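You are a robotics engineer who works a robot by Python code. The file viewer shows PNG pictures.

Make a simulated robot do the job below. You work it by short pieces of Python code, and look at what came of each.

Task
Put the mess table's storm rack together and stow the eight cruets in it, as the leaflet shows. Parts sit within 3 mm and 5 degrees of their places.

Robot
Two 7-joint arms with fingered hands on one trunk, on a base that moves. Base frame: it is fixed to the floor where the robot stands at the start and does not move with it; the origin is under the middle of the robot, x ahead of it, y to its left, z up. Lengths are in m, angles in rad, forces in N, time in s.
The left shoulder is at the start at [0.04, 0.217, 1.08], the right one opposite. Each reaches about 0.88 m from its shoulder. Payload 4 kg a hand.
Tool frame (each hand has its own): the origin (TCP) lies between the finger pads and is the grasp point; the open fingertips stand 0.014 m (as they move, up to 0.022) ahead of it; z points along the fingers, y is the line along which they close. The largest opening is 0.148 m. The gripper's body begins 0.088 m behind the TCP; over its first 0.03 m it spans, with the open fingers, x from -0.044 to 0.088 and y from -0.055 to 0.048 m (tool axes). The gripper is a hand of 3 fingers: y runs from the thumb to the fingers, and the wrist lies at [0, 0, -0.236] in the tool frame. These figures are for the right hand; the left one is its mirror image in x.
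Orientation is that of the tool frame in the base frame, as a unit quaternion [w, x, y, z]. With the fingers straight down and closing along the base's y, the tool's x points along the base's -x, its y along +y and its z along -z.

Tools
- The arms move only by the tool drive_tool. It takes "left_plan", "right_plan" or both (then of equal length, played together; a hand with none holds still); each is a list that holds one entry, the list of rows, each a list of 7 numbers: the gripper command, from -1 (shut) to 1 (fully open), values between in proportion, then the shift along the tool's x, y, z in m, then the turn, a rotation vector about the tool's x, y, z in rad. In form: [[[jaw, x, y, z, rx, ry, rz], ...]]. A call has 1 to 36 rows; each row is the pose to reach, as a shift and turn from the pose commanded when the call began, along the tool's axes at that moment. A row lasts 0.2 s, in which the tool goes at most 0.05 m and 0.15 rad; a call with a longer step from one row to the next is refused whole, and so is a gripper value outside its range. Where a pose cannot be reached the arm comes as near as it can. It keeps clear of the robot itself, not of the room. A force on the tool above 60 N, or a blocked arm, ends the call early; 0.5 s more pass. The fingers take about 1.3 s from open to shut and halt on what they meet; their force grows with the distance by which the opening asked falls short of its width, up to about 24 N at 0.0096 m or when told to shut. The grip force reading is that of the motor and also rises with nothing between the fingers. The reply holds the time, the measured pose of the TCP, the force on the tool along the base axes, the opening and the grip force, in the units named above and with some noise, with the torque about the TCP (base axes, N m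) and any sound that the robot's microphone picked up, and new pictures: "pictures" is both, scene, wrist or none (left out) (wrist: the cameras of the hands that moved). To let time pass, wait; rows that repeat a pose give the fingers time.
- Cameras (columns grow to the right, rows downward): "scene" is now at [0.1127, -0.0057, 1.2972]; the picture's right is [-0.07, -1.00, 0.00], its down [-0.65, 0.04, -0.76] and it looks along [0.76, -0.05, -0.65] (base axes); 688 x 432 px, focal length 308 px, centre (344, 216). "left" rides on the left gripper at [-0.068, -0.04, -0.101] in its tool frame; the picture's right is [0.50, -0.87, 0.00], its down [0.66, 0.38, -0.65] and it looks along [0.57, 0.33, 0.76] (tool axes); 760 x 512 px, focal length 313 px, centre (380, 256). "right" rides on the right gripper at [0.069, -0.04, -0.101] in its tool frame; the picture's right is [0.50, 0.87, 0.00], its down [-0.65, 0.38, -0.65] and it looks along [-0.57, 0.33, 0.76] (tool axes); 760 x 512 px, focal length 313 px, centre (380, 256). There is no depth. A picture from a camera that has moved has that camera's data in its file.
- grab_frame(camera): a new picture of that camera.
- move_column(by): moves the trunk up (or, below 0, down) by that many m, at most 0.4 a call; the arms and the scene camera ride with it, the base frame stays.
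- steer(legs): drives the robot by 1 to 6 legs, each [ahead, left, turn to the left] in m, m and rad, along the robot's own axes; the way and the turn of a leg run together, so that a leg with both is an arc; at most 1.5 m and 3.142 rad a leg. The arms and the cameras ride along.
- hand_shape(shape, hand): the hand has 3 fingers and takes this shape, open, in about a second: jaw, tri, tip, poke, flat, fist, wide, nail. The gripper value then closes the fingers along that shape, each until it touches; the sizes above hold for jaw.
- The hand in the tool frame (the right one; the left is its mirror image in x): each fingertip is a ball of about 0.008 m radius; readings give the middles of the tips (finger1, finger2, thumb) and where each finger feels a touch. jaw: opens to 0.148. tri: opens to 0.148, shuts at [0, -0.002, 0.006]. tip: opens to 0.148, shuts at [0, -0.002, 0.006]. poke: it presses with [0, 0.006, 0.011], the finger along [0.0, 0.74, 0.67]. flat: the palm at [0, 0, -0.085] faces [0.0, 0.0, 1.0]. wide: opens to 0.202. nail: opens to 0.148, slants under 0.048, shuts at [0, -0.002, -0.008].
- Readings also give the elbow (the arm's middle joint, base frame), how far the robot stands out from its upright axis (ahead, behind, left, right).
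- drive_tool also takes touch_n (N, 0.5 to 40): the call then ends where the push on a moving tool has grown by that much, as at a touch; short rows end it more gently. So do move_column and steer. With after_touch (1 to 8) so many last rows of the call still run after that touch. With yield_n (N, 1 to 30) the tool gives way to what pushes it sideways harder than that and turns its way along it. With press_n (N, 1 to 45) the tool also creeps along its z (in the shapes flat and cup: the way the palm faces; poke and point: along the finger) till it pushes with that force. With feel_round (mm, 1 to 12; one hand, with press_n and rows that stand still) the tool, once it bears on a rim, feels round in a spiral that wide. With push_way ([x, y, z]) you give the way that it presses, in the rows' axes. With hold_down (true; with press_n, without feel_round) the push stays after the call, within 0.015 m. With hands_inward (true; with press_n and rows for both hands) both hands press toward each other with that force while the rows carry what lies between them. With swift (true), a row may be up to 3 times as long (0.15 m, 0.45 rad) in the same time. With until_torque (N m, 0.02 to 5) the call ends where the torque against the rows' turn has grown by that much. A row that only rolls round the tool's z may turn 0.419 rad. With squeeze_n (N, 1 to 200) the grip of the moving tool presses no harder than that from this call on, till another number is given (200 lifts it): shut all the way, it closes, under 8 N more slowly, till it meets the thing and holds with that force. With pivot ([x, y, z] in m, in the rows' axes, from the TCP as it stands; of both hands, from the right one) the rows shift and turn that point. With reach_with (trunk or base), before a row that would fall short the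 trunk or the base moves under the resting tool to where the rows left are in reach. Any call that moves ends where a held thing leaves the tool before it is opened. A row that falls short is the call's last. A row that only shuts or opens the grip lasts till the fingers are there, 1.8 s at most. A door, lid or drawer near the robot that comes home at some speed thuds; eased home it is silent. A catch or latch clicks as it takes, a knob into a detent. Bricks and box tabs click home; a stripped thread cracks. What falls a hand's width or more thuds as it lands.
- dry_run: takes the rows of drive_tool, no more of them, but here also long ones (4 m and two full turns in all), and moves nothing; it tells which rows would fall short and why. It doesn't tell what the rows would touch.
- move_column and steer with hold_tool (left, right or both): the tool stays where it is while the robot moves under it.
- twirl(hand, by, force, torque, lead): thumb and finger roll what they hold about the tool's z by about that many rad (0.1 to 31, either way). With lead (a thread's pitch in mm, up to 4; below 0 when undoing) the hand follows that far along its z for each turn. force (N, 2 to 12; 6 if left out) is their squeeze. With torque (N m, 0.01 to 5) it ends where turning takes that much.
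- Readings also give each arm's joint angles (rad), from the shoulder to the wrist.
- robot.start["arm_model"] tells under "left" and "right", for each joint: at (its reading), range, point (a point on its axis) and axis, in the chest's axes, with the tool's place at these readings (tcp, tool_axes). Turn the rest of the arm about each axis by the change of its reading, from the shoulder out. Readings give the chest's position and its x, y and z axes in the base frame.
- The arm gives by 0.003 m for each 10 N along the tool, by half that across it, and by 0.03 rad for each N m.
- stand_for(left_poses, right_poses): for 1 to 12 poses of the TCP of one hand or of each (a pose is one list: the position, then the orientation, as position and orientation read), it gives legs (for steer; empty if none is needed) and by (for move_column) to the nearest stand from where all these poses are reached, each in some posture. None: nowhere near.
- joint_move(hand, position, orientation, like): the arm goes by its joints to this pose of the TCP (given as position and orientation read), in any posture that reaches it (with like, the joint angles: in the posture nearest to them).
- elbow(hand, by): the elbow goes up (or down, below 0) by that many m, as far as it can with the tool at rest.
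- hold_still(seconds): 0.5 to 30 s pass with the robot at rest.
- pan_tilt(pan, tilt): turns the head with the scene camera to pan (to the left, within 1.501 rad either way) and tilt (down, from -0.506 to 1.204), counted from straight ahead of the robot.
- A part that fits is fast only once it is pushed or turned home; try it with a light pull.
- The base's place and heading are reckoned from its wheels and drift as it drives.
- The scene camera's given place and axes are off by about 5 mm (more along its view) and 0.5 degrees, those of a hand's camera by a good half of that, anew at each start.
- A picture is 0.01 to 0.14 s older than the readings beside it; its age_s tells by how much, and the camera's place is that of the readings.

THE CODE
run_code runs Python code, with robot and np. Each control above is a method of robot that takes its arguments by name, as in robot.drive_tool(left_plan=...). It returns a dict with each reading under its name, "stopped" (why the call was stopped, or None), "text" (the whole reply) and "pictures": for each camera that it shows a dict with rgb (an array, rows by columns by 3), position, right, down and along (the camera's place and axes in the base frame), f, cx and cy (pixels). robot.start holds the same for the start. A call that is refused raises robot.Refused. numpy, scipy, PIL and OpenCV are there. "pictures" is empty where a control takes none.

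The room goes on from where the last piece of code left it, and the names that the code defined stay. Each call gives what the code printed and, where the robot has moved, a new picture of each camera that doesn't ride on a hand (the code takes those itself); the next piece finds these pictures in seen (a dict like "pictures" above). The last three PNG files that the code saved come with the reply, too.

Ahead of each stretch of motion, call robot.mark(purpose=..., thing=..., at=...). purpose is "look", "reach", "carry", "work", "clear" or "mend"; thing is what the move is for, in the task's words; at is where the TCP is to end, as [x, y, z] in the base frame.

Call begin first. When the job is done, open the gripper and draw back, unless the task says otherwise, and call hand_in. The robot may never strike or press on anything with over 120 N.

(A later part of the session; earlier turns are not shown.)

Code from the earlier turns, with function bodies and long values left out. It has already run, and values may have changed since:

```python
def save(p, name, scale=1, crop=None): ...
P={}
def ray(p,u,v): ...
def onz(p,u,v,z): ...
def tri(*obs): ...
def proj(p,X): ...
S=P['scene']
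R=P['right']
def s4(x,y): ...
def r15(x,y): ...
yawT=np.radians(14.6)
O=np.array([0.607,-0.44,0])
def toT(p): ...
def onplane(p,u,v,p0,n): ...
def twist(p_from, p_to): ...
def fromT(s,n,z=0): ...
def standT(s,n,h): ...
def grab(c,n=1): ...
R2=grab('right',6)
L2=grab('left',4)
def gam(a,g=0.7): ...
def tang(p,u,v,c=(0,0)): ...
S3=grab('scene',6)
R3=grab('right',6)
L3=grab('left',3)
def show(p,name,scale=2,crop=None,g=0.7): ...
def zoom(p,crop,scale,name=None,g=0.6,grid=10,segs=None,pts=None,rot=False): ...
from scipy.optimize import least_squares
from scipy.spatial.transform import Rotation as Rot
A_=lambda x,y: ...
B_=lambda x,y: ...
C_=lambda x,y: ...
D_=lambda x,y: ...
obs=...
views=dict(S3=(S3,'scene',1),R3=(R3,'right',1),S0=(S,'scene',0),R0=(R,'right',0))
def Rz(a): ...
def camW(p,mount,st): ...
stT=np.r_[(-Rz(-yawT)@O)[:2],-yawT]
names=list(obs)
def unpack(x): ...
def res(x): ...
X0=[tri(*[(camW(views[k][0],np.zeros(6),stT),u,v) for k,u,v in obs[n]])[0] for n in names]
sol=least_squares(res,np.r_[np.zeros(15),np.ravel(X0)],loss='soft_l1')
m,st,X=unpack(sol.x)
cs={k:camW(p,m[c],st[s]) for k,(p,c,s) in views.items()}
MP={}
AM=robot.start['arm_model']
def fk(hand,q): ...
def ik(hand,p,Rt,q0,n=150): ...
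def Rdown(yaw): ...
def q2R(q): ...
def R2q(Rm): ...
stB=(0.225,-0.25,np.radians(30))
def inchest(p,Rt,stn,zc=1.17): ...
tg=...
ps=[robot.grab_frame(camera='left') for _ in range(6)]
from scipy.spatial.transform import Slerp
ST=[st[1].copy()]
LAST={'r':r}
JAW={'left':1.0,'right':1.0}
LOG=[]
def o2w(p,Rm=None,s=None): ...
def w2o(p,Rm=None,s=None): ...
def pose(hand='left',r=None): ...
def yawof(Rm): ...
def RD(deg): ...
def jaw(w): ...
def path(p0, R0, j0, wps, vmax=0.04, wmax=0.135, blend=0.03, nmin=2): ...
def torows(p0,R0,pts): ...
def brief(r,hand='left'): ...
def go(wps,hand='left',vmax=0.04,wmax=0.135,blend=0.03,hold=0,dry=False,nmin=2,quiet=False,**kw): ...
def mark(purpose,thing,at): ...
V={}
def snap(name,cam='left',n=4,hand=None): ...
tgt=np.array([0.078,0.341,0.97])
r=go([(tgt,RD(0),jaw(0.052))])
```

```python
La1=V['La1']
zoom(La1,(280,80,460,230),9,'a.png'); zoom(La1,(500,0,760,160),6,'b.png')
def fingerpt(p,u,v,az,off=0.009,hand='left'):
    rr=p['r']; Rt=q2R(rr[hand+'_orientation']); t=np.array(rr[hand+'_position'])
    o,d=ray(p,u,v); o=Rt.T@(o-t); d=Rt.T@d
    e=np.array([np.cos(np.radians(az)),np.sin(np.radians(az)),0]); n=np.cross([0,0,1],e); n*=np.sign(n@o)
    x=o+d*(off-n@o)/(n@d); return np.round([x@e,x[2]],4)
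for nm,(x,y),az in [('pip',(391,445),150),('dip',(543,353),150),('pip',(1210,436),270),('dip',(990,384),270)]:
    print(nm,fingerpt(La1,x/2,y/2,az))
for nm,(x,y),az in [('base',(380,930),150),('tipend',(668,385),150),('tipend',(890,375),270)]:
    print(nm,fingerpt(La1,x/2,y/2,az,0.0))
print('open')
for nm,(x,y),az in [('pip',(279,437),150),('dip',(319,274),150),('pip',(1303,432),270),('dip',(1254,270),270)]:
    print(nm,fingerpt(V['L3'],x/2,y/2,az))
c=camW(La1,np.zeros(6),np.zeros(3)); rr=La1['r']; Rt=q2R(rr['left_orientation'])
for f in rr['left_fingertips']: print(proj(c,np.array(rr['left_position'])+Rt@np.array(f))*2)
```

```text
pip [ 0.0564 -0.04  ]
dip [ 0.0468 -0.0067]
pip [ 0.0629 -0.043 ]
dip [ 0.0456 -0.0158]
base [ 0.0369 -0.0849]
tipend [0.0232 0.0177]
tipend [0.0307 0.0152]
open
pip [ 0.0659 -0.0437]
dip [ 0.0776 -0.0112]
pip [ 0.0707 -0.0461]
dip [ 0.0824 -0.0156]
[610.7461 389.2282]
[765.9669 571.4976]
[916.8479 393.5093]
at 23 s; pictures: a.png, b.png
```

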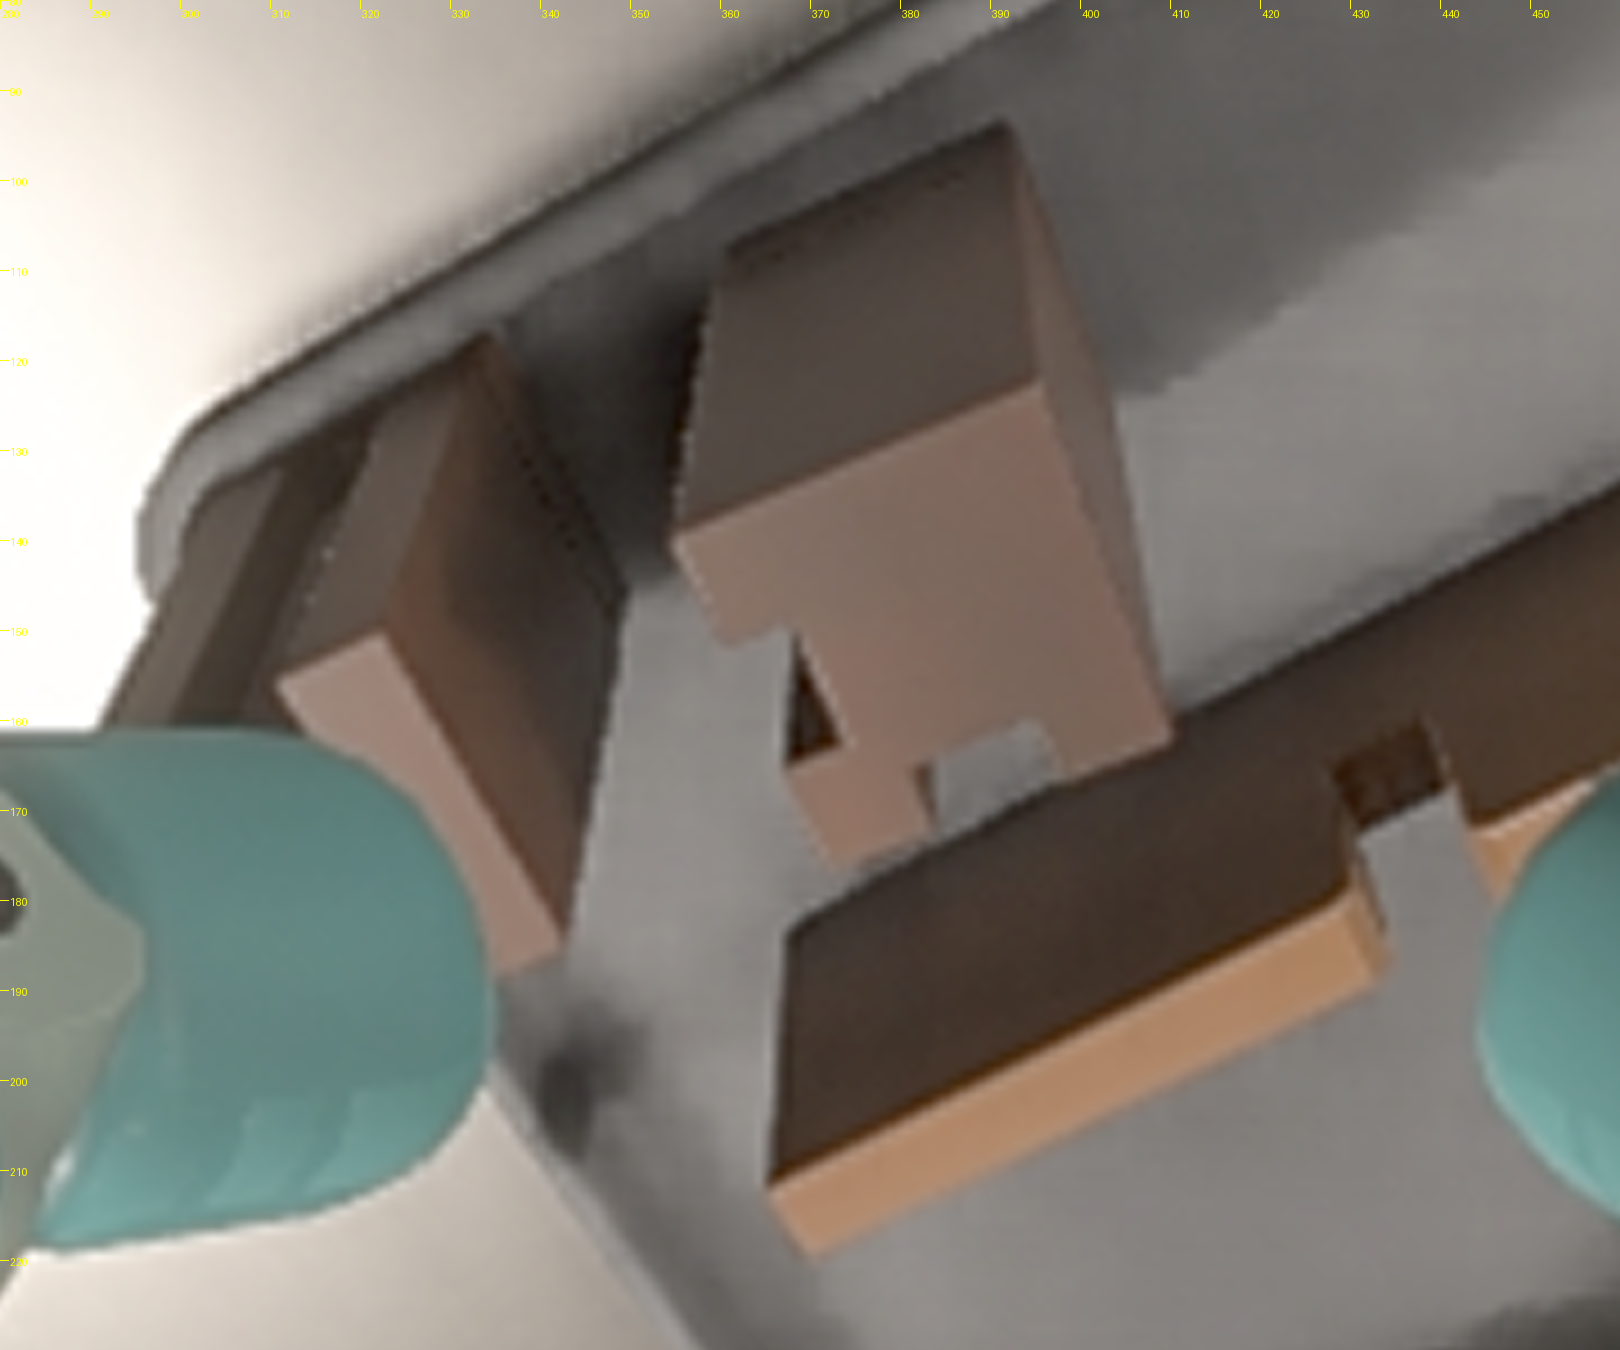

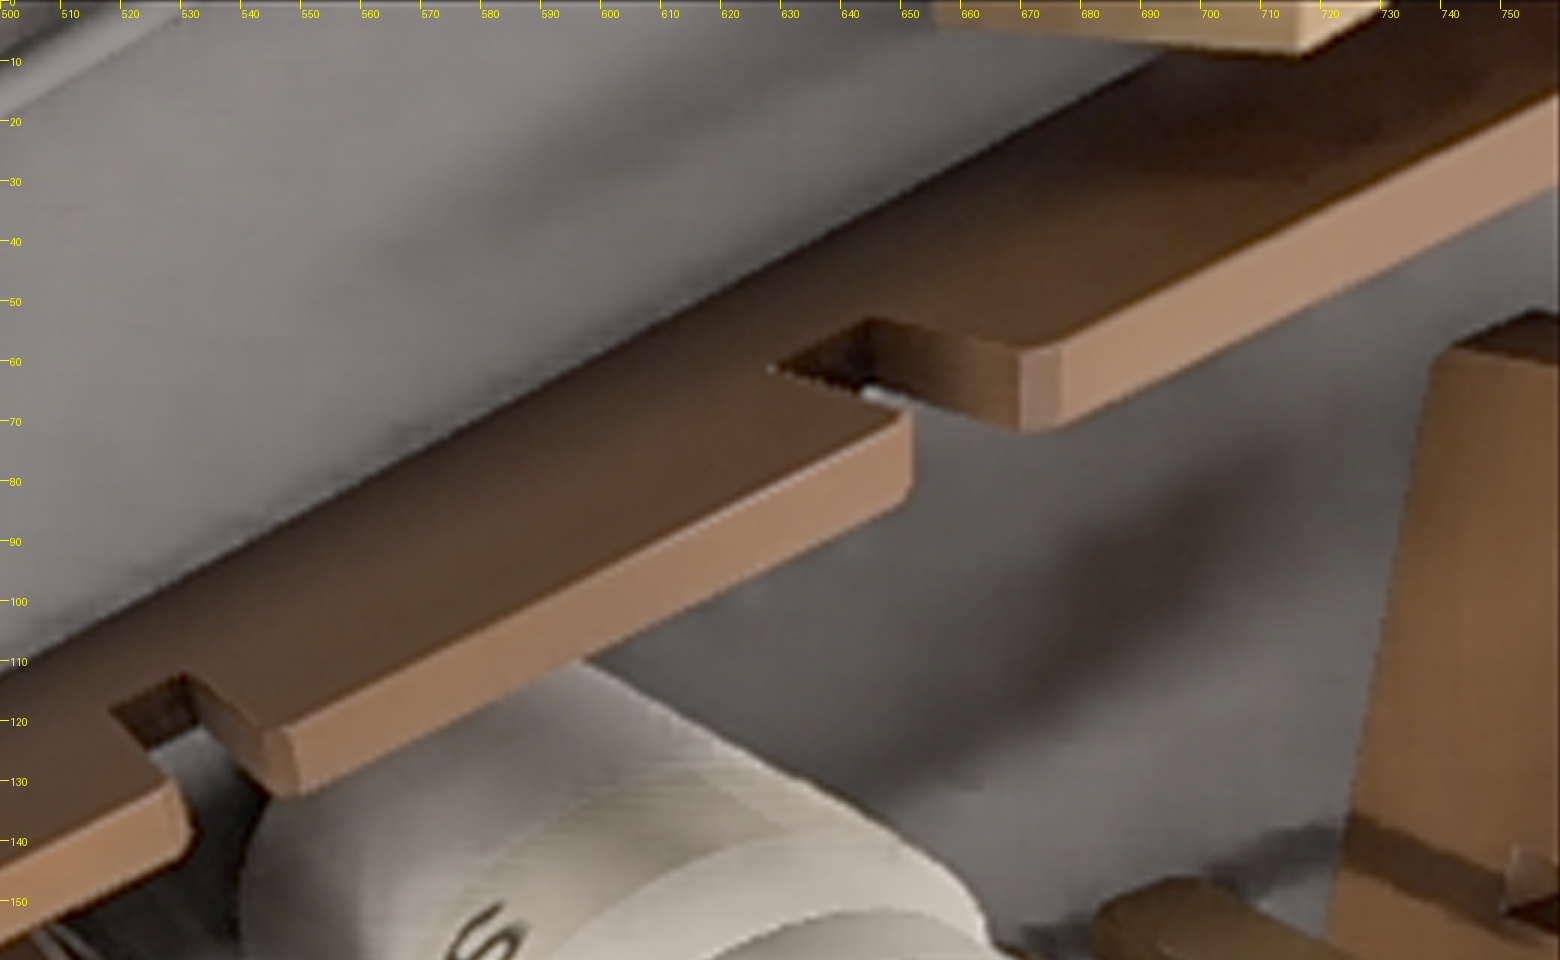

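```python
src = r'''
import numpy as np, cv2
from scipy.ndimage import map_coordinates
PAR={};PRI={}
def setp(k,v,sig=None):
    PAR[k]=np.array(v,float)
    if sig is not None: PRI[k]=(np.array(v,float),np.broadcast_to(np.array(sig,float),PAR[k].shape).copy())
def prism(poly,a,b,axis):
    E=[]; n=len(poly)
    f=(lambda p,h:(p[0],p[1],h)) if axis=='z' else (lambda p,h:(p[0],h,p[1]))
    for i in range(n):
        p,q=poly[i],poly[(i+1)%n]
        E+=[(f(p,a),f(q,a)),(f(p,b),f(q,b)),(f(p,a),f(p,b))]
    return E
def shape(kind):
    if kind=='post':
        a,h,gw,gd=PAR['post']; a=a/2; g=gw/2; d=a-gd
        poly=[(-a,-a),(a,-a),(a,-g),(d,-g),(d,g),(a,g),(a,a),(g,a),(g,d),(-g,d),(-g,a),(-a,a)]
        E=[]
        for i in range(12):
            p,q=poly[i],poly[(i+1)%12]; E+=[((*p,h),(*q,h)),((*p,0.005),(*p,h))]
        B=[((-a,-a,0),(d,d,h)),((-a,-a,0),(a,-g,h)),((-a,-a,0),(-g,a,h)),((g,g,0),(a,a,h))]
        return np.array(E),np.array(B)
    if kind=='base':
        L,W,a,b,k,dep=PAR['base']; L/=2;W/=2;a/=2;b/=2;k/=2; c=0.008; E=[]
        E+=[((-L+c,-W,0),(L-c,-W,0)),((-L+c,W,0),(L-c,W,0)),((-L,-W+c,0),(-L,W-c,0)),((L,-W+c,0),(L,W-c,0))]
        for sx in (-1,1):
            for sy in (-1,1):
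                P=[(sx*a+i*k,sy*b+j*k) for i,j in ((-1,-1),(1,-1),(1,1),(-1,1))]
                for i in range(4): E.append(((*P[i],0),(*P[(i+1)%4],0)))
        B=[((-L,-W,-0.026),(L,W,0))]
        return np.array(E),np.array(B)
    if kind in('long','short','div','cross'):
        L,H,nd,nd2=PAR[kind]; t,nw,pitch=PAR['plate']; L/=2; t/=2; g=nw/2; c=0.0015
        a,b=PAR['base'][2:4]/2
        top={'long':[-pitch,0,pitch],'short':[0],'div':[-pitch,0,pitch],'cross':[]}[kind]
        bot={'long':[],'short':[],'div':[-a,a],'cross':[-b,0,b]}[kind]
        segs=[((-L,0.002),(-L,H)),((L,0.002),(L,H))]; cs=[(-L,H),(L,H)]
        for lst,z0,dz in ((top,H,-nd),(bot,0,nd2)):
            xs=[-L]+[x+s*(g+c) for x in lst for s in(-1,1)]+[L]
            for i in range(0,len(xs),2): segs.append(((xs[i],z0),(xs[i+1],z0)))
            for x in lst:
                e=np.sign(dz)*c
                segs+=[((x-g,z0+e),(x-g,z0+dz)),((x+g,z0+e),(x+g,z0+dz)),((x-g,z0+dz),(x+g,z0+dz))]
        E=[((p[0],y,p[1]),(q[0],y,q[1])) for p,q in segs for y in(-t,t)]+[((p[0],-t,p[1]),(p[0],t,p[1])) for p in cs]
        cuts=sorted([(x,0) for x in top]+[(x,1) for x in bot]); B=[]; x0=-L
        for x,w in cuts:
            B.append(((x0,-t,0),(x-g,t,H))); B.append(((x-g,-t,nd2 if w else 0),(x+g,t,H if w else H-nd))); x0=x+g
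        B.append(((x0,-t,0),(L,t,H)))
        return np.array(E),np.array(B)
    raise KeyError(kind)
# cruets: outline (radius, height) from the foot up
PROF={'shaker':[(0.0215,0),(0.0215,0.071),(0.018,0.076),(0.018,0.087),(0.014,0.092)],
      'squeeze':[(0.0215,0),(0.0215,0.098),(0.017,0.104),(0.017,0.117),(0.005,0.118),(0.003,0.141)],
      'bottle':[(0.0215,0),(0.0215,0.085),(0.0105,0.112),(0.0105,0.122),(0.0115,0.123),(0.0115,0.138)]}
KIND=dict(base='base',p1='post',p2='post',p3='post',p4='post',L1='long',L2='long',S1='short',S2='short',D='div',cA='cross',cB='cross',cC='cross',
   red='squeeze',yellow='squeeze',green='bottle',brown='bottle',white='shaker',orange='shaker',blue='shaker',black='shaker')
def toolW(p,hand='left'):
    # the tool's pose from the camera's given pose, which has more digits
    s=PAR['st%d'%p['st']]; rr=p['r']; Z=Rz(s[2])
    t=Z@np.array(rr[hand+'_position'])+[s[0],s[1],0]; Rt=Z@q2R(rr[hand+'_orientation'])
    if p['cam']==hand:
        c=camW(p,np.zeros(6),s); Rt=np.c_[c['right'],c['down'],c['along']]@CAMR[hand].T
        k='v_'+p['name']
        if k in PAR:
            Rc=np.c_[c['right'],c['down'],c['along']]; dR=Rc@Rot.from_rotvec(PAR[k][3:]).as_matrix()@Rc.T
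            t=c['position']+Rc@PAR[k][:3]+dR@(t-c['position']); Rt=dR@Rt
    return t,Rt
def cam(p):
    m=PAR['m_'+p['cam']].copy(); k='v_'+p['name']
    if k in PAR: m=m+PAR[k]
    return camW(p,m,PAR['st%d'%p['st']])
def objpose(key,p=None):
    v=PAR[key]
    if key[0]=='t': return np.array([v[0],v[1],PAR['ztray'][0]]),Rz(v[2])
    if key[0]=='b': return v[:3].copy(),Rz(v[3])
    Rm=Rot.from_rotvec([v[3],v[4],0]).as_matrix()@Rz(v[5])
    if key[0]=='f': return v[:3].copy(),Rm
    t,Rt=toolW(p); F=np.diag([1,-1,-1.])     # held: in the tool's frame turned upright
    return t+Rt@F@v[:3],Rt@F@Rm
def projN(c,X):
    d=X-c['position']; z=d@c['along']
    return np.stack([c['cx']+c['f']*(d@c['right'])/z,c['cy']+c['f']*(d@c['down'])/z],-1),z
def fingerjoints(tip):
    tip=np.array(tip); rr=np.hypot(tip[0],tip[1]); e=np.array([tip[0],tip[1],0])/max(rr,1e-6); z=np.array([0,0,1.])
    pip=np.interp(rr,*FJ['pip_r']),np.interp(rr,*FJ['pip_z']); dip=np.interp(rr,*FJ['dip_r']),np.interp(rr,*FJ['dip_z'])
    return [e*0.037+z*-0.088,e*pip[0]+z*pip[1],e*dip[0]+z*dip[1],tip]
_r=[0.008,0.034,0.082]
FJ=dict(pip_r=(_r,[0.048,0.059,0.068]),pip_z=(_r,[-0.039,-0.0415,-0.045]),dip_r=(_r,[0.025,0.046,0.080]),dip_z=(_r,[-0.008,-0.011,-0.0135]))
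def handspheres(tips,hand='left',n=5):
    Sx=[]
    for tip in tips:
        J=fingerjoints(tip)
        for a,b,r0,r1 in ((J[0],J[1],0.012,0.012),(J[1],J[2],0.0115,0.0105),(J[2],J[3],0.0105,0.009)):
            for s in np.linspace(0,1,n+2 if a is J[0] else n): Sx.append([*(a+(b-a)*s),r0+(r1-r0)*s])
    return np.array(Sx)
def hitsph(o,X,C):
    d=X-o; Ld=np.linalg.norm(d,axis=1); u=d/Ld[:,None]; w=C[:,:3]-o; tt=u@w.T
    dist2=(w*w).sum(1)[None]-tt**2
    return ((dist2<C[None,:,3]**2)&(tt>0)&(tt<Ld[:,None])).any(1)
def occluded(p,c,X,margin=0.002):
    o=c['position']; occ=np.zeros(len(X),bool)
    for name,key in p['sc'].items():
        t,Rm=objpose(key,p); kind=KIND[name]
        if kind in PROF:
            pr=np.array(PROF[kind]); zs=np.arange(0.01,pr[-1,1],0.006); rs=np.interp(zs,pr[:,1],pr[:,0])+margin
            occ|=hitsph(o,X,np.c_[t+np.outer(zs,Rm[:,2]),rs]); continue
        B=shape(kind)[1]; ol=Rm.T@(o-t); d=(X-t)@Rm-ol; d[np.abs(d)<1e-9]=1e-9
        for lo,hi in B:
            a=(lo+5e-5-ol)/d; b=(hi-5e-5-ol)/d; t0=np.minimum(a,b).max(1); t1=np.maximum(a,b).min(1)
            occ|=(t0<t1)&(t0>0)&(t0<1)
    for hand in('left','right'):
        t,Rt=toolW(p,hand); C=handspheres(p['r'][hand+'_fingertips'])
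        if p['cam']!=hand: C=np.r_[C,[[0,0,z,0.052] for z in(-0.12,-0.16,-0.2,-0.24,-0.28)],[[(0.09 if hand=='right' else -0.09),-0.052,-0.115,0.03]]]
        C=np.c_[C[:,:3]@Rt.T+t,C[:,3]+margin]; occ|=hitsph(o,X,C)
    return occ
def edgesW(p,name):
    t,Rm=objpose(p['sc'][name],p); return shape(KIND[name])[0]@Rm.T+t
def samples(p,names,step=2.5,trim=1.5):
    c=cam(p); out=[]; Hh,Ww=p['rgb'].shape[:2]
    for name in names:
        if name not in p['sc'] or KIND[name] in PROF: continue
        E=edgesW(p,name); uv,z=projN(c,E); ii=[];ss=[]
        for i in range(len(E)):
            if z[i].min()<0.02: continue
            Lp=np.linalg.norm(uv[i,1]-uv[i,0])
            if Lp<2*trim+0.5: continue
            n=int(min(40,max(1,(Lp-2*trim)/step+0.5))); s=(trim+(np.arange(n)+0.5)/n*(Lp-2*trim))/Lp
            s=(s/z[i,1])/(s/z[i,1]+(1-s)/z[i,0]); ii+=[i]*n; ss+=list(s)
        if not ii: continue
        ii=np.array(ii);ss=np.array(ss); X=E[ii,0]+(E[ii,1]-E[ii,0])*ss[:,None]; q,_=projN(c,X)
        ok=(q[:,0]>4)&(q[:,0]<Ww-4)&(q[:,1]>4)&(q[:,1]<Hh-4)&~occluded(p,c,X)
        if p['cam']!='scene': ok&=q[:,1]<430
        if 'mask' in p: ok&=p['mask'](q)
        tg=uv[ii,1]-uv[ii,0]; tg/=np.linalg.norm(tg,axis=1)[:,None]
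        if ok.any(): out.append(dict(name=name,i=ii[ok],s=ss[ok],q=q[ok],tg=tg[ok],n=np.c_[-tg[ok,1],tg[ok,0]]))
    return out
def measure(p,names,rng=2.5,thr=3.0,sep=1.6):
    if 'g' not in p: p['g']=255*(p['rgb'].astype(np.float32)/255)**0.75
    sm=samples(p,names); ds=np.arange(-rng-1,rng+1.01,0.25); out=[]
    if not sm: return out
    allq=np.concatenate([s['q'] for s in sm]); alltg=np.concatenate([s['tg'] for s in sm]); allid=np.concatenate([s['i']+1000*k for k,s in enumerate(sm)])
    for k,s in enumerate(sm):
        q=s['q'][:,None,None]+s['n'][:,None,None]*ds[None,:,None,None]+s['tg'][:,None,None]*np.array([-1,0,1.])[None,None,:,None]
        pr=np.stack([map_coordinates(p['g'][...,ch],[q[...,1]-0.5,q[...,0]-0.5],order=1,mode='nearest').mean(2) for ch in range(3)],-1)
        g=np.linalg.norm(pr[:,4:]-pr[:,:-4],axis=-1)/np.sqrt(3); d=ds[2:-2]
        g=(g[:,:-2]+2*g[:,1:-1]+g[:,2:])/4; d=d[1:-1]
        pk=(g[:,1:-1]>=g[:,:-2])&(g[:,1:-1]>g[:,2:])&(g[:,1:-1]>thr)
        sc=np.where(pk,np.sqrt(g[:,1:-1])*np.exp(-0.5*(d[1:-1]/(0.6*rng))**2),0); j=sc.argmax(1); ok=sc.max(1)>0; a=np.arange(len(j))
        y0,y1,y2=g[a,j],g[a,j+1],g[a,j+2]; off=d[j+1]+0.25*0.5*(y0-y2)/np.minimum(y0-2*y1+y2,-1e-6)
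        # leave out samples where another, parallel model edge is very near
        dq=allq[None]-s['q'][:,None]; near=(np.abs((dq*s['n'][:,None]).sum(-1))<sep)&(np.abs((dq*s['tg'][:,None]).sum(-1))<2.0)&(allid[None]!=(s['i']+1000*k)[:,None])&(np.abs(s['tg']@alltg.T)>0.9)
        ok&=~near.any(1)
        if ok.any(): out.append(dict(name=s['name'],i=s['i'][ok],s=s['s'][ok],n=s['n'][ok],m=(s['q']+s['n']*off[:,None])[ok],w=np.clip(y1[ok]/14,0.25,1)))
    return out
def edgeres(p,ms):
    c=cam(p); r=[]
    for m in ms:
        E=edgesW(p,m['name']); X=E[m['i'],0]+(E[m['i'],1]-E[m['i'],0])*m['s'][:,None]
        r.append(((projN(c,X)[0]-m['m'])*m['n']).sum(1)*m['w'])
    return np.concatenate(r) if r else np.zeros(0)
def fit(vs,names,free,rngs=(4,2.5,1.5),extra=None,sig=0.5,verbose=True,pts=()):
    free=[k for k in dict.fromkeys(free)]; sizes=[PAR[k].size for k in free]; idx=np.r_[0,np.cumsum(sizes)]
    def put(x):
        for k,a,b in zip(free,idx,idx[1:]): PAR[k]=x[a:b].copy()
    def dep(k,v):
        p=V[v]
        if k.startswith('v_'): return k=='v_'+v
        if k.startswith('m_'): return k=='m_'+p['cam']
        if k.startswith('st'): return k=='st%d'%p['st']
        if k[1]=='_': return k in p['sc'].values()
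        return True
    for rng in rngs:
        M={v:measure(V[v],names[v] if isinstance(names,dict) else names,rng) for v in vs}
        def other():
            r=[(PAR[k]-PRI[k][0])/PRI[k][1] for k in free if k in PRI]
            if extra: r.append(np.ravel(extra()))
            return np.concatenate(r) if r else np.zeros(0)
        for it in range(4):
            x=np.concatenate([PAR[k] for k in free]); r0={v:edgeres(V[v],M[v])/sig for v in vs}; o0=other()
            J={v:np.zeros((len(r0[v]),len(x))) for v in vs}; Jo=np.zeros((len(o0),len(x)))
            for k,a,b in zip(free,idx,idx[1:]):
                for j in range(a,b):
                    PAR[k][j-a]+=1e-6
                    for v in vs:
                        if dep(k,v): J[v][:,j]=(edgeres(V[v],M[v])/sig-r0[v])/1e-6
                    Jo[:,j]=(other()-o0)/1e-6; PAR[k][j-a]-=1e-6
            re=np.concatenate([r0[v] for v in vs]); Je=np.concatenate([J[v] for v in vs]); dx=np.zeros(len(x))
            for k in range(6):
                w=1/(1+((re+Je@dx)*sig/(0.3*rng))**2)
                A=Je.T@(Je*w[:,None])+Jo.T@Jo+np.eye(len(x))*25; dx=-np.linalg.solve(A,Je.T@(w*re)+Jo.T@o0)
            put(x+dx)
            if np.abs(dx).max()<1e-4: break
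    sd=np.sqrt(np.diag(np.linalg.inv(A)))
    for v in vs: V[v]['M']=M[v]
    if verbose:
        print('rms',{v:(len(r0[v]),round(float(np.sqrt(np.mean(edgeres(V[v],M[v])**2))),2)) for v in vs if len(r0[v])})
        for k,a,b in zip(free,idx,idx[1:]):
            if verbose>1 or not k.startswith('v_'): print(' ',k,PAR[k],'+-',np.round(sd[a:b]*1000,2))
def overlay(v,names,crop=None,scale=None,name='a.png',meas=False,g=0.6):
    p=V[v]; sm=samples(p,names,step=1.5,trim=0.3); pts=[(q[0],q[1],(0,255,0)) for s in sm for q in s['q']]
    if meas: pts+=[(q[0],q[1],(255,0,0)) for m in p.get('M',[]) for q in m['m']]
    if crop is None:
        a=np.array([q[:2] for q in pts]); Hh,Ww=p['rgb'].shape[:2]
        crop=(int(max(0,a[:,0].min()-15)),int(max(0,a[:,1].min()-15)),int(min(Ww,a[:,0].max()+15)),int(min(Hh,a[:,1].max()+15)))
    if scale is None: scale=min(10,1400/(crop[2]-crop[0]),1100/(crop[3]-crop[1]))
    return zoom(p,crop,scale,name,pts=pts,grid=10 if scale>4 else 50,g=g)
'''
open('kit.py','w').write(src); exec(src)
CAMR={}
for h,ps in (('left',[P['left'],L2,L3,La1]),('right',[P['right'],R2,R3])):
    p=P[h]; CAMR[h]=None
_a=np.radians(30)
def camrot(h):
    sx=1 if h=='left' else -1; 
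    p=V['La1'] if h=='left' else V['R3']; Rt=q2R(p['r'][h+'_orientation']); return Rt.T@np.c_[p['right'],p['down'],p['along']]
print(camrot('left'),camrot('right'), q2R(robot.start['left_orientation']).T@np.c_[P['left']['right'],P['left']['down'],P['left']['along']], q2R(V['L3']['r']['left_orientation']).T@np.c_[L3['right'],L3['down'],L3['along']])
```

```text
[[ 0.5001  0.6555  0.566 ]
 [-0.866   0.3791  0.3262]
 [-0.0007 -0.6532  0.7572]] [[ 0.5001 -0.6556 -0.5656]
 [ 0.8659  0.3784  0.3272]
 [-0.0004 -0.6535  0.7569]] [[ 0.4999  0.6558  0.5656]
 [-0.8661  0.378   0.3271]
 [ 0.0007 -0.6535  0.7569]] [[ 0.498   0.6558  0.5674]
 [-0.8672  0.3777  0.3246]
 [-0.0014 -0.6538  0.7567]]
at 23 s; pictures: none, as the robot has not moved
```

```python
ca,sa=0.7570,np.sqrt(1-0.757**2); c30=np.cos(np.pi/6)
CAMR['left']=np.c_[[0.5,-c30,0],[ca*c30,ca*0.5,-sa],[sa*c30,sa*0.5,ca]]
CAMR['right']=np.c_[[0.5,c30,0],[-ca*c30,ca*0.5,-sa],[-sa*c30,sa*0.5,ca]]
setp('m_scene',np.zeros(6),[.003,.003,.005,.005,.005,.005]); PAR['m_scene']=m['scene'].copy()
setp('m_right',np.zeros(6),[.002,.002,.003,.003,.003,.003]); PAR['m_right']=m['right'].copy()
setp('m_left',np.zeros(6),[.002,.002,.003,.003,.003,.003])
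setp('st0',ST[0]); setp('st90',stT); 
setp('ztray',[0.827],0.005)
setp('post',[0.026,0.066,0.010,0.005],[.002,.004,.002,.002])
setp('base',[0.32,0.184,0.270,0.135,0.027,0.015],[.01,.01,.004,.004,.002,.005])
setp('plate',[0.008,0.010,0.064],[.001,.002,.003])
setp('long',[0.253,0.048,0.018,0.018],.004); setp('short',[0.118,0.048,0.018,0.018],.004)
setp('div',[0.302,0.048,0.018,0.018],.004); setp('cross',[0.165,0.048,0.018,0.018],.004)
setp('b_base',[0.4995,0.140,0.850,-0.01])
SC={'base':'b_base'}
for n,yw in dict(p1=180,p2=-90,p3=90,p4=0).items(): setp('t_'+n,[*MP[n][:2],np.radians(yw)],[.005,.005,.2]); SC[n]='t_'+n
for n in ('L1','L2','S1','S2','D','cA','cB','cC'):
    a,b=MP[n+'0'],MP[n+'1']; setp('t_'+n,[*((a+b)/2)[:2],np.arctan2(*(b-a)[[1,0]])],[.005,.005,.05]); SC[n]='t_'+n
for n in ('red','yellow','green','brown','white','orange','blue','black'): setp('t_'+n,[*MP[n][:2],0]); SC[n]='t_'+n
for k,p,c in (('S0',S,'scene'),('R0',R,'right')):
    p['cam']=c; p['st']=90; p['r']=robot.start; V[k]=p
def reg(k):
    V[k]['name']=k; V[k]['sc']=dict(SC); setp('v_'+k,np.zeros(6),[.0003]*3+[.001]*3)
for k in V: reg(k)
def snap(name,cam='left',n=4):
    p=grab(cam,n); p['cam']=cam; p['st']=len(ST)-1; p['r']=LAST['r']; V[name]=p; reg(name); return p
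PARTS=[k for k in SC if KIND[k] not in PROF]
overlay('La1',PARTS,(0,0,760,512),2,'a.png'); overlay('S3',PARTS,(165,120,530,365),4,'b.png')
```

```text
at 23 s; pictures: a.png, b.png
```

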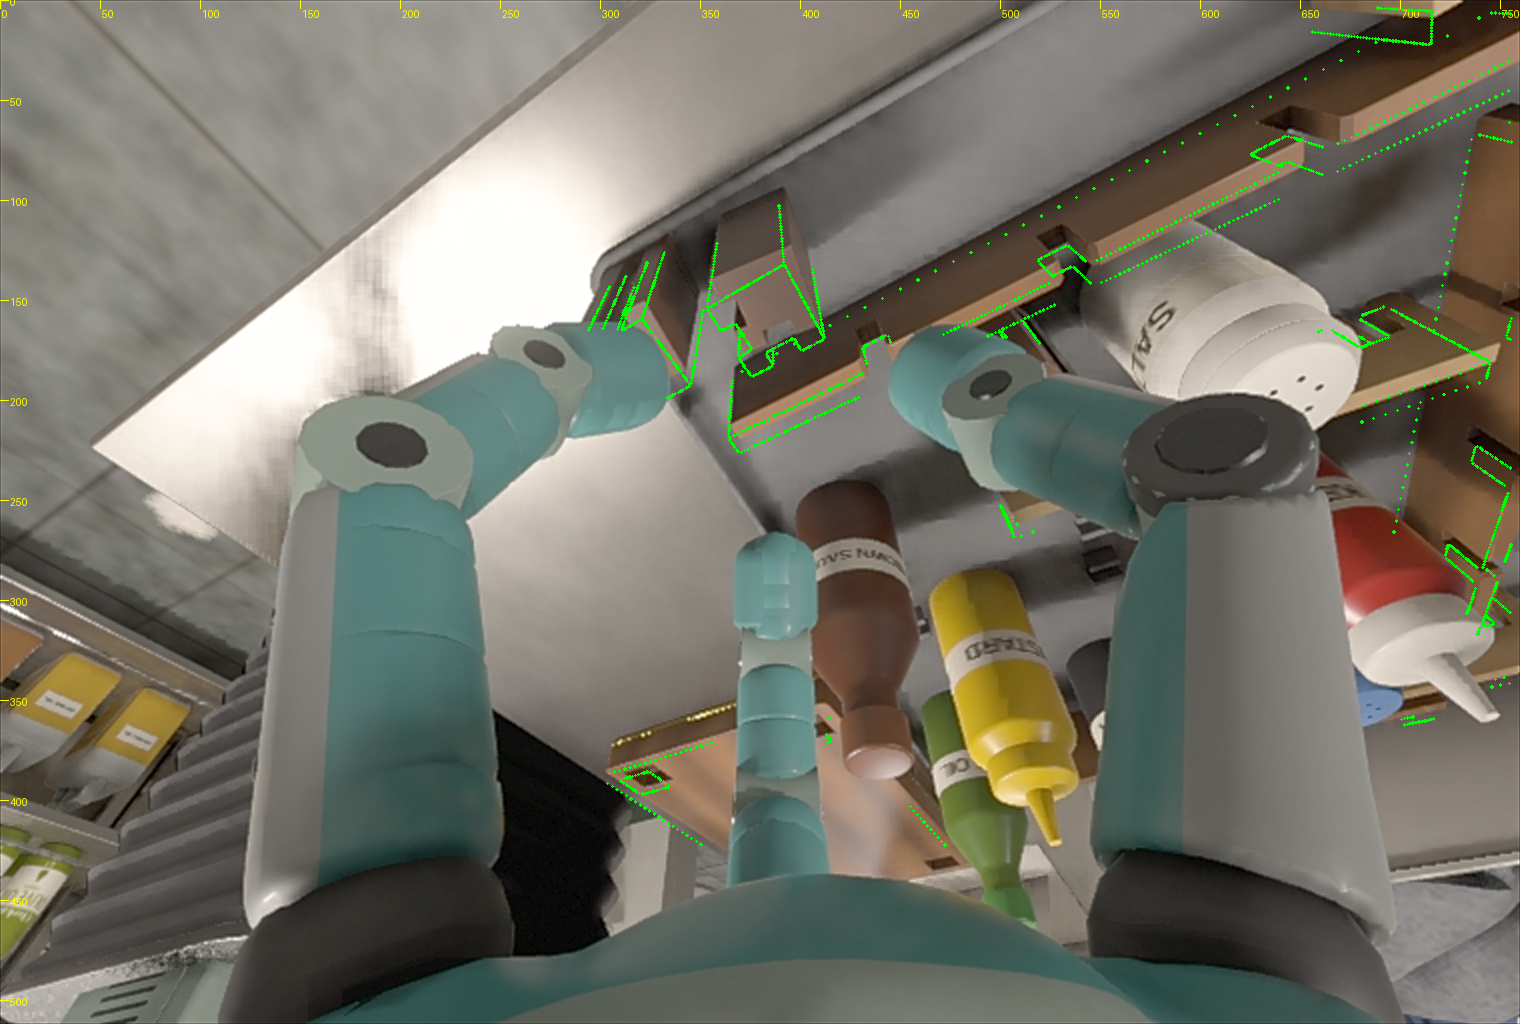

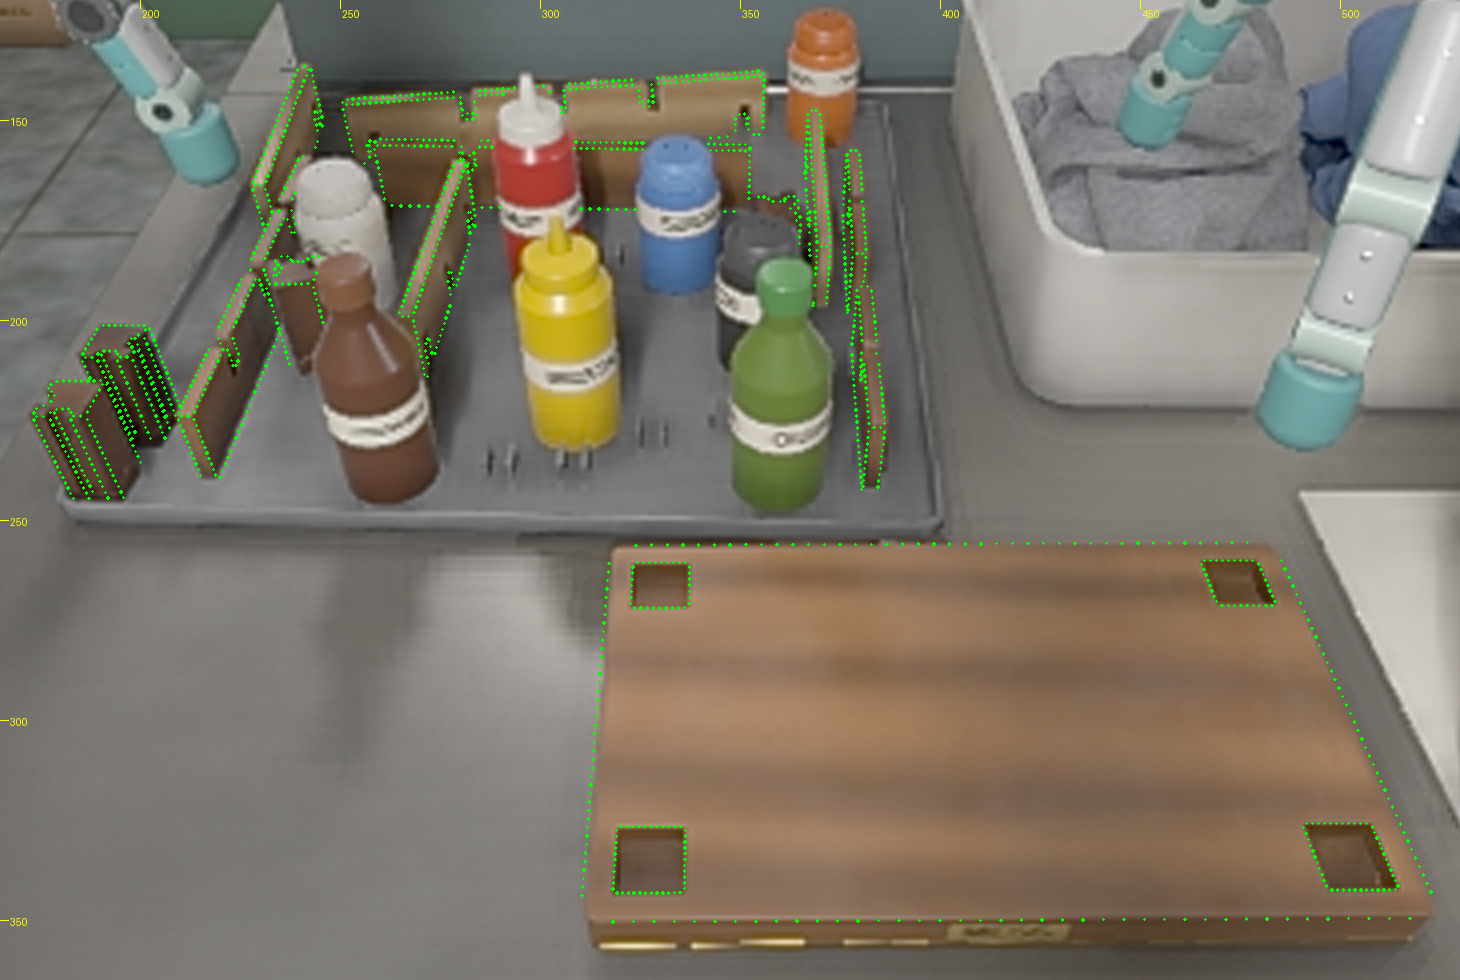

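```python
setp('hc',[0.092,0.141,0.138],0.005)
def ctop(n): return lambda: np.array([0,0,PAR['hc'][['shaker','squeeze','bottle'].index(KIND[n])]])
PTS=[]
for n in ('red','yellow','green','brown','white','orange','blue','black'):
    for k,u,v in obs[n]: PTS.append((k,n,ctop(n),(u,v),0.8))
for n,(x,y) in dict(brown=(880,762),yellow=(1055,842),red=(1490,715),white=(1303,372)).items(): PTS.append(('La1',n,ctop(n),(x/2,y/2),1.2))
def pc(i,j): return lambda: np.array([i*PAR['post'][0]/2,j*PAR['post'][0]/2,PAR['post'][1]])
def plc(kind,i,j,top=1): return lambda: np.array([i*PAR[kind][0]/2,j*PAR['plate'][0]/2,top*PAR[kind][1]])
Z=lambda x,y:(280+x/9,80+y/9)
INIT=[('La1','p2',pc(-1,-1),Z(1042,383),.5),('La1','p2',pc(1,-1),Z(673,538),.5),('La1','p2',pc(-1,1),Z(1173,740),.5),('La1','p2',pc(1,1),Z(835,870),.5),
 ('La1','p1',pc(1,-1),Z(383,632),.5),('La1','p1',pc(-1,-1),Z(567,945),.5),
 ('La1','L1',plc('long',-1,1),Z(767,1188),.5),('La1','L1',plc('long',-1,-1),Z(815,1257),.5),
 ('La1','L1',lambda:np.array([PAR['plate'][2]+PAR['plate'][1]/2,PAR['plate'][0]/2,PAR['long'][1]-PAR['long'][2]]),(500+872/6,318/6),.7),
 ('La1','cA',plc('cross',-1,1),(500+1298/6,57/6),.7)]
def ptres(L):
    r=[]
    for v,n,f,uv,s in L:
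        p=V[v]; t,Rm=objpose(p['sc'][n],p); r+=list((projN(cam(p),t+Rm@f())[0]-uv)/s)
    return np.array(r)
CRU=[k for k in SC if KIND[k] in PROF]
free=['m_scene','m_right','m_left','st90','ztray','hc','post','base','plate','long','short','div','cross']+list(SC.values())
import time; t0=time.time()
fit(['S3','R3','S0','R0'],PARTS,free,rngs=(2.5,2),extra=lambda:np.r_[ptres(PTS),ptres(INIT)],verbose=False)
print(time.time()-t0); print(ptres(INIT))
vs=['S3','R3','S0','R0','La1']
fit(vs,PARTS,free+['v_'+v for v in vs],rngs=(2.5,1.5),extra=lambda:ptres(PTS))
print(time.time()-t0)
overlay('La1',PARTS,(260,0,760,420),3,'a.png'); overlay('R3',PARTS,(260,100,600,430),4,'b.png'); overlay('S0',PARTS,(180,100,430,290),6,'c.png')
```

```text
11.467950344085693
[  0.4636   0.4939   1.2459   0.7896   0.7745   0.1444  -0.0008   0.7654
   0.9574  -0.3969   1.2833   0.0056  -0.1961  -0.19     0.0502   0.2628
  -0.0707   5.069   -2.2439 -10.0111]
rms {'S3': (615, 0.24), 'R3': (725, 0.3), 'S0': (575, 0.25), 'R0': (807, 0.28), 'La1': (600, 0.47)}
  m_scene [ 0.0009 -0.0049 -0.0007  0.0008  0.0002  0.003 ] +- [1.35 1.35 2.17 0.95 1.57 1.39]
  m_right [ 0.0012 -0.0023  0.0044  0.0017  0.0031  0.0041] +- [1.22 1.34 1.84 0.82 1.32 1.45]
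  m_left [-0.0009  0.0027  0.0012  0.0017  0.0015  0.001 ] +- [1.16 1.35 1.51 1.11 1.52 1.55]
  st90 [-0.4783  0.5803 -0.2561] +- [1.8  1.79 1.14]
  ztray [0.8257] +- [1.6]
  hc [0.089  0.139  0.1355] +- [0.61 0.6  0.64]
  post [0.0256 0.0645 0.009  0.0048] +- [0.1  0.29 0.15 0.12]
  base [0.3186 0.1834 0.271  0.1355 0.0268 0.015 ] +- [0.97 0.57 0.83 0.44 0.14 5.  ]
  plate [0.0081 0.0092 0.068 ] +- [0.06 0.13 0.23]
  long [0.2534 0.0464 0.0231 0.018 ] +- [0.82 0.19 0.26 4.  ]
  short [0.1183 0.0469 0.023  0.018 ] +- [0.8  0.27 1.46 4.  ]
  div [0.303  0.0469 0.0225 0.0228] +- [1.1  0.27 0.88 0.83]
  cross [0.1665 0.0467 0.018  0.0231] +- [0.59 0.19 4.   0.33]
  b_base [ 0.4989  0.1404  0.8465 -0.0088] +- [1.18 1.24 1.58 1.76]
  t_p1 [0.0684 0.2966 3.0466] +- [1.22 1.09 5.64]
  t_p2 [ 0.0757  0.3416 -1.6986] +- [1.2  1.08 4.53]
  t_p3 [0.1546 0.4039 2.0155] +- [ 1.14  1.07 12.23]
  t_p4 [0.4319 0.4609 0.1241] +- [ 1.26  1.31 46.5 ]
  t_L1 [0.1209 0.4297 1.5655] +- [1.15 1.1  1.81]
  t_L2 [ 0.2922  0.5673 -0.0536] +- [1.11 1.24 2.09]
  t_S1 [0.4763 0.3492 1.5218] +- [1.14 1.13 3.14]
  t_S2 [0.4836 0.4979 1.524 ] +- [1.21 1.31 3.49]
  t_D [0.2822 0.6483 0.1245] +- [1.18 1.4  2.06]
  t_cA [0.0947 0.6033 1.6278] +- [1.27 1.35 2.58]
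  t_cB [0.2217 0.465  1.5233] +- [1.07 1.12 2.49]
  t_cC [0.4622 0.5287 1.5363] +- [1.19 1.26 2.64]
  t_red [0.2835 0.4894 0.    ] +- [  1.39   1.25 200.  ]
  t_yellow [0.3139 0.3452 0.    ] +- [  1.35   1.21 200.  ]
  t_green [0.424  0.2971 0.    ] +- [  1.36   1.35 200.  ]
  t_brown [0.2191 0.3062 0.    ] +- [  1.33   1.19 200.  ]
  t_white [0.163  0.4661 0.    ] +- [  1.33   1.23 200.  ]
  t_orange [0.4746 0.6593 0.    ] +- [  1.74   1.93 200.  ]
  t_blue [0.3714 0.4839 0.    ] +- [  2.06   2.13 200.  ]
  t_black [0.4181 0.4004 0.    ] +- [  1.51   1.7  200.  ]
21.769916534423828
at 23 s; pictures: a.png, b.png, c.png
```

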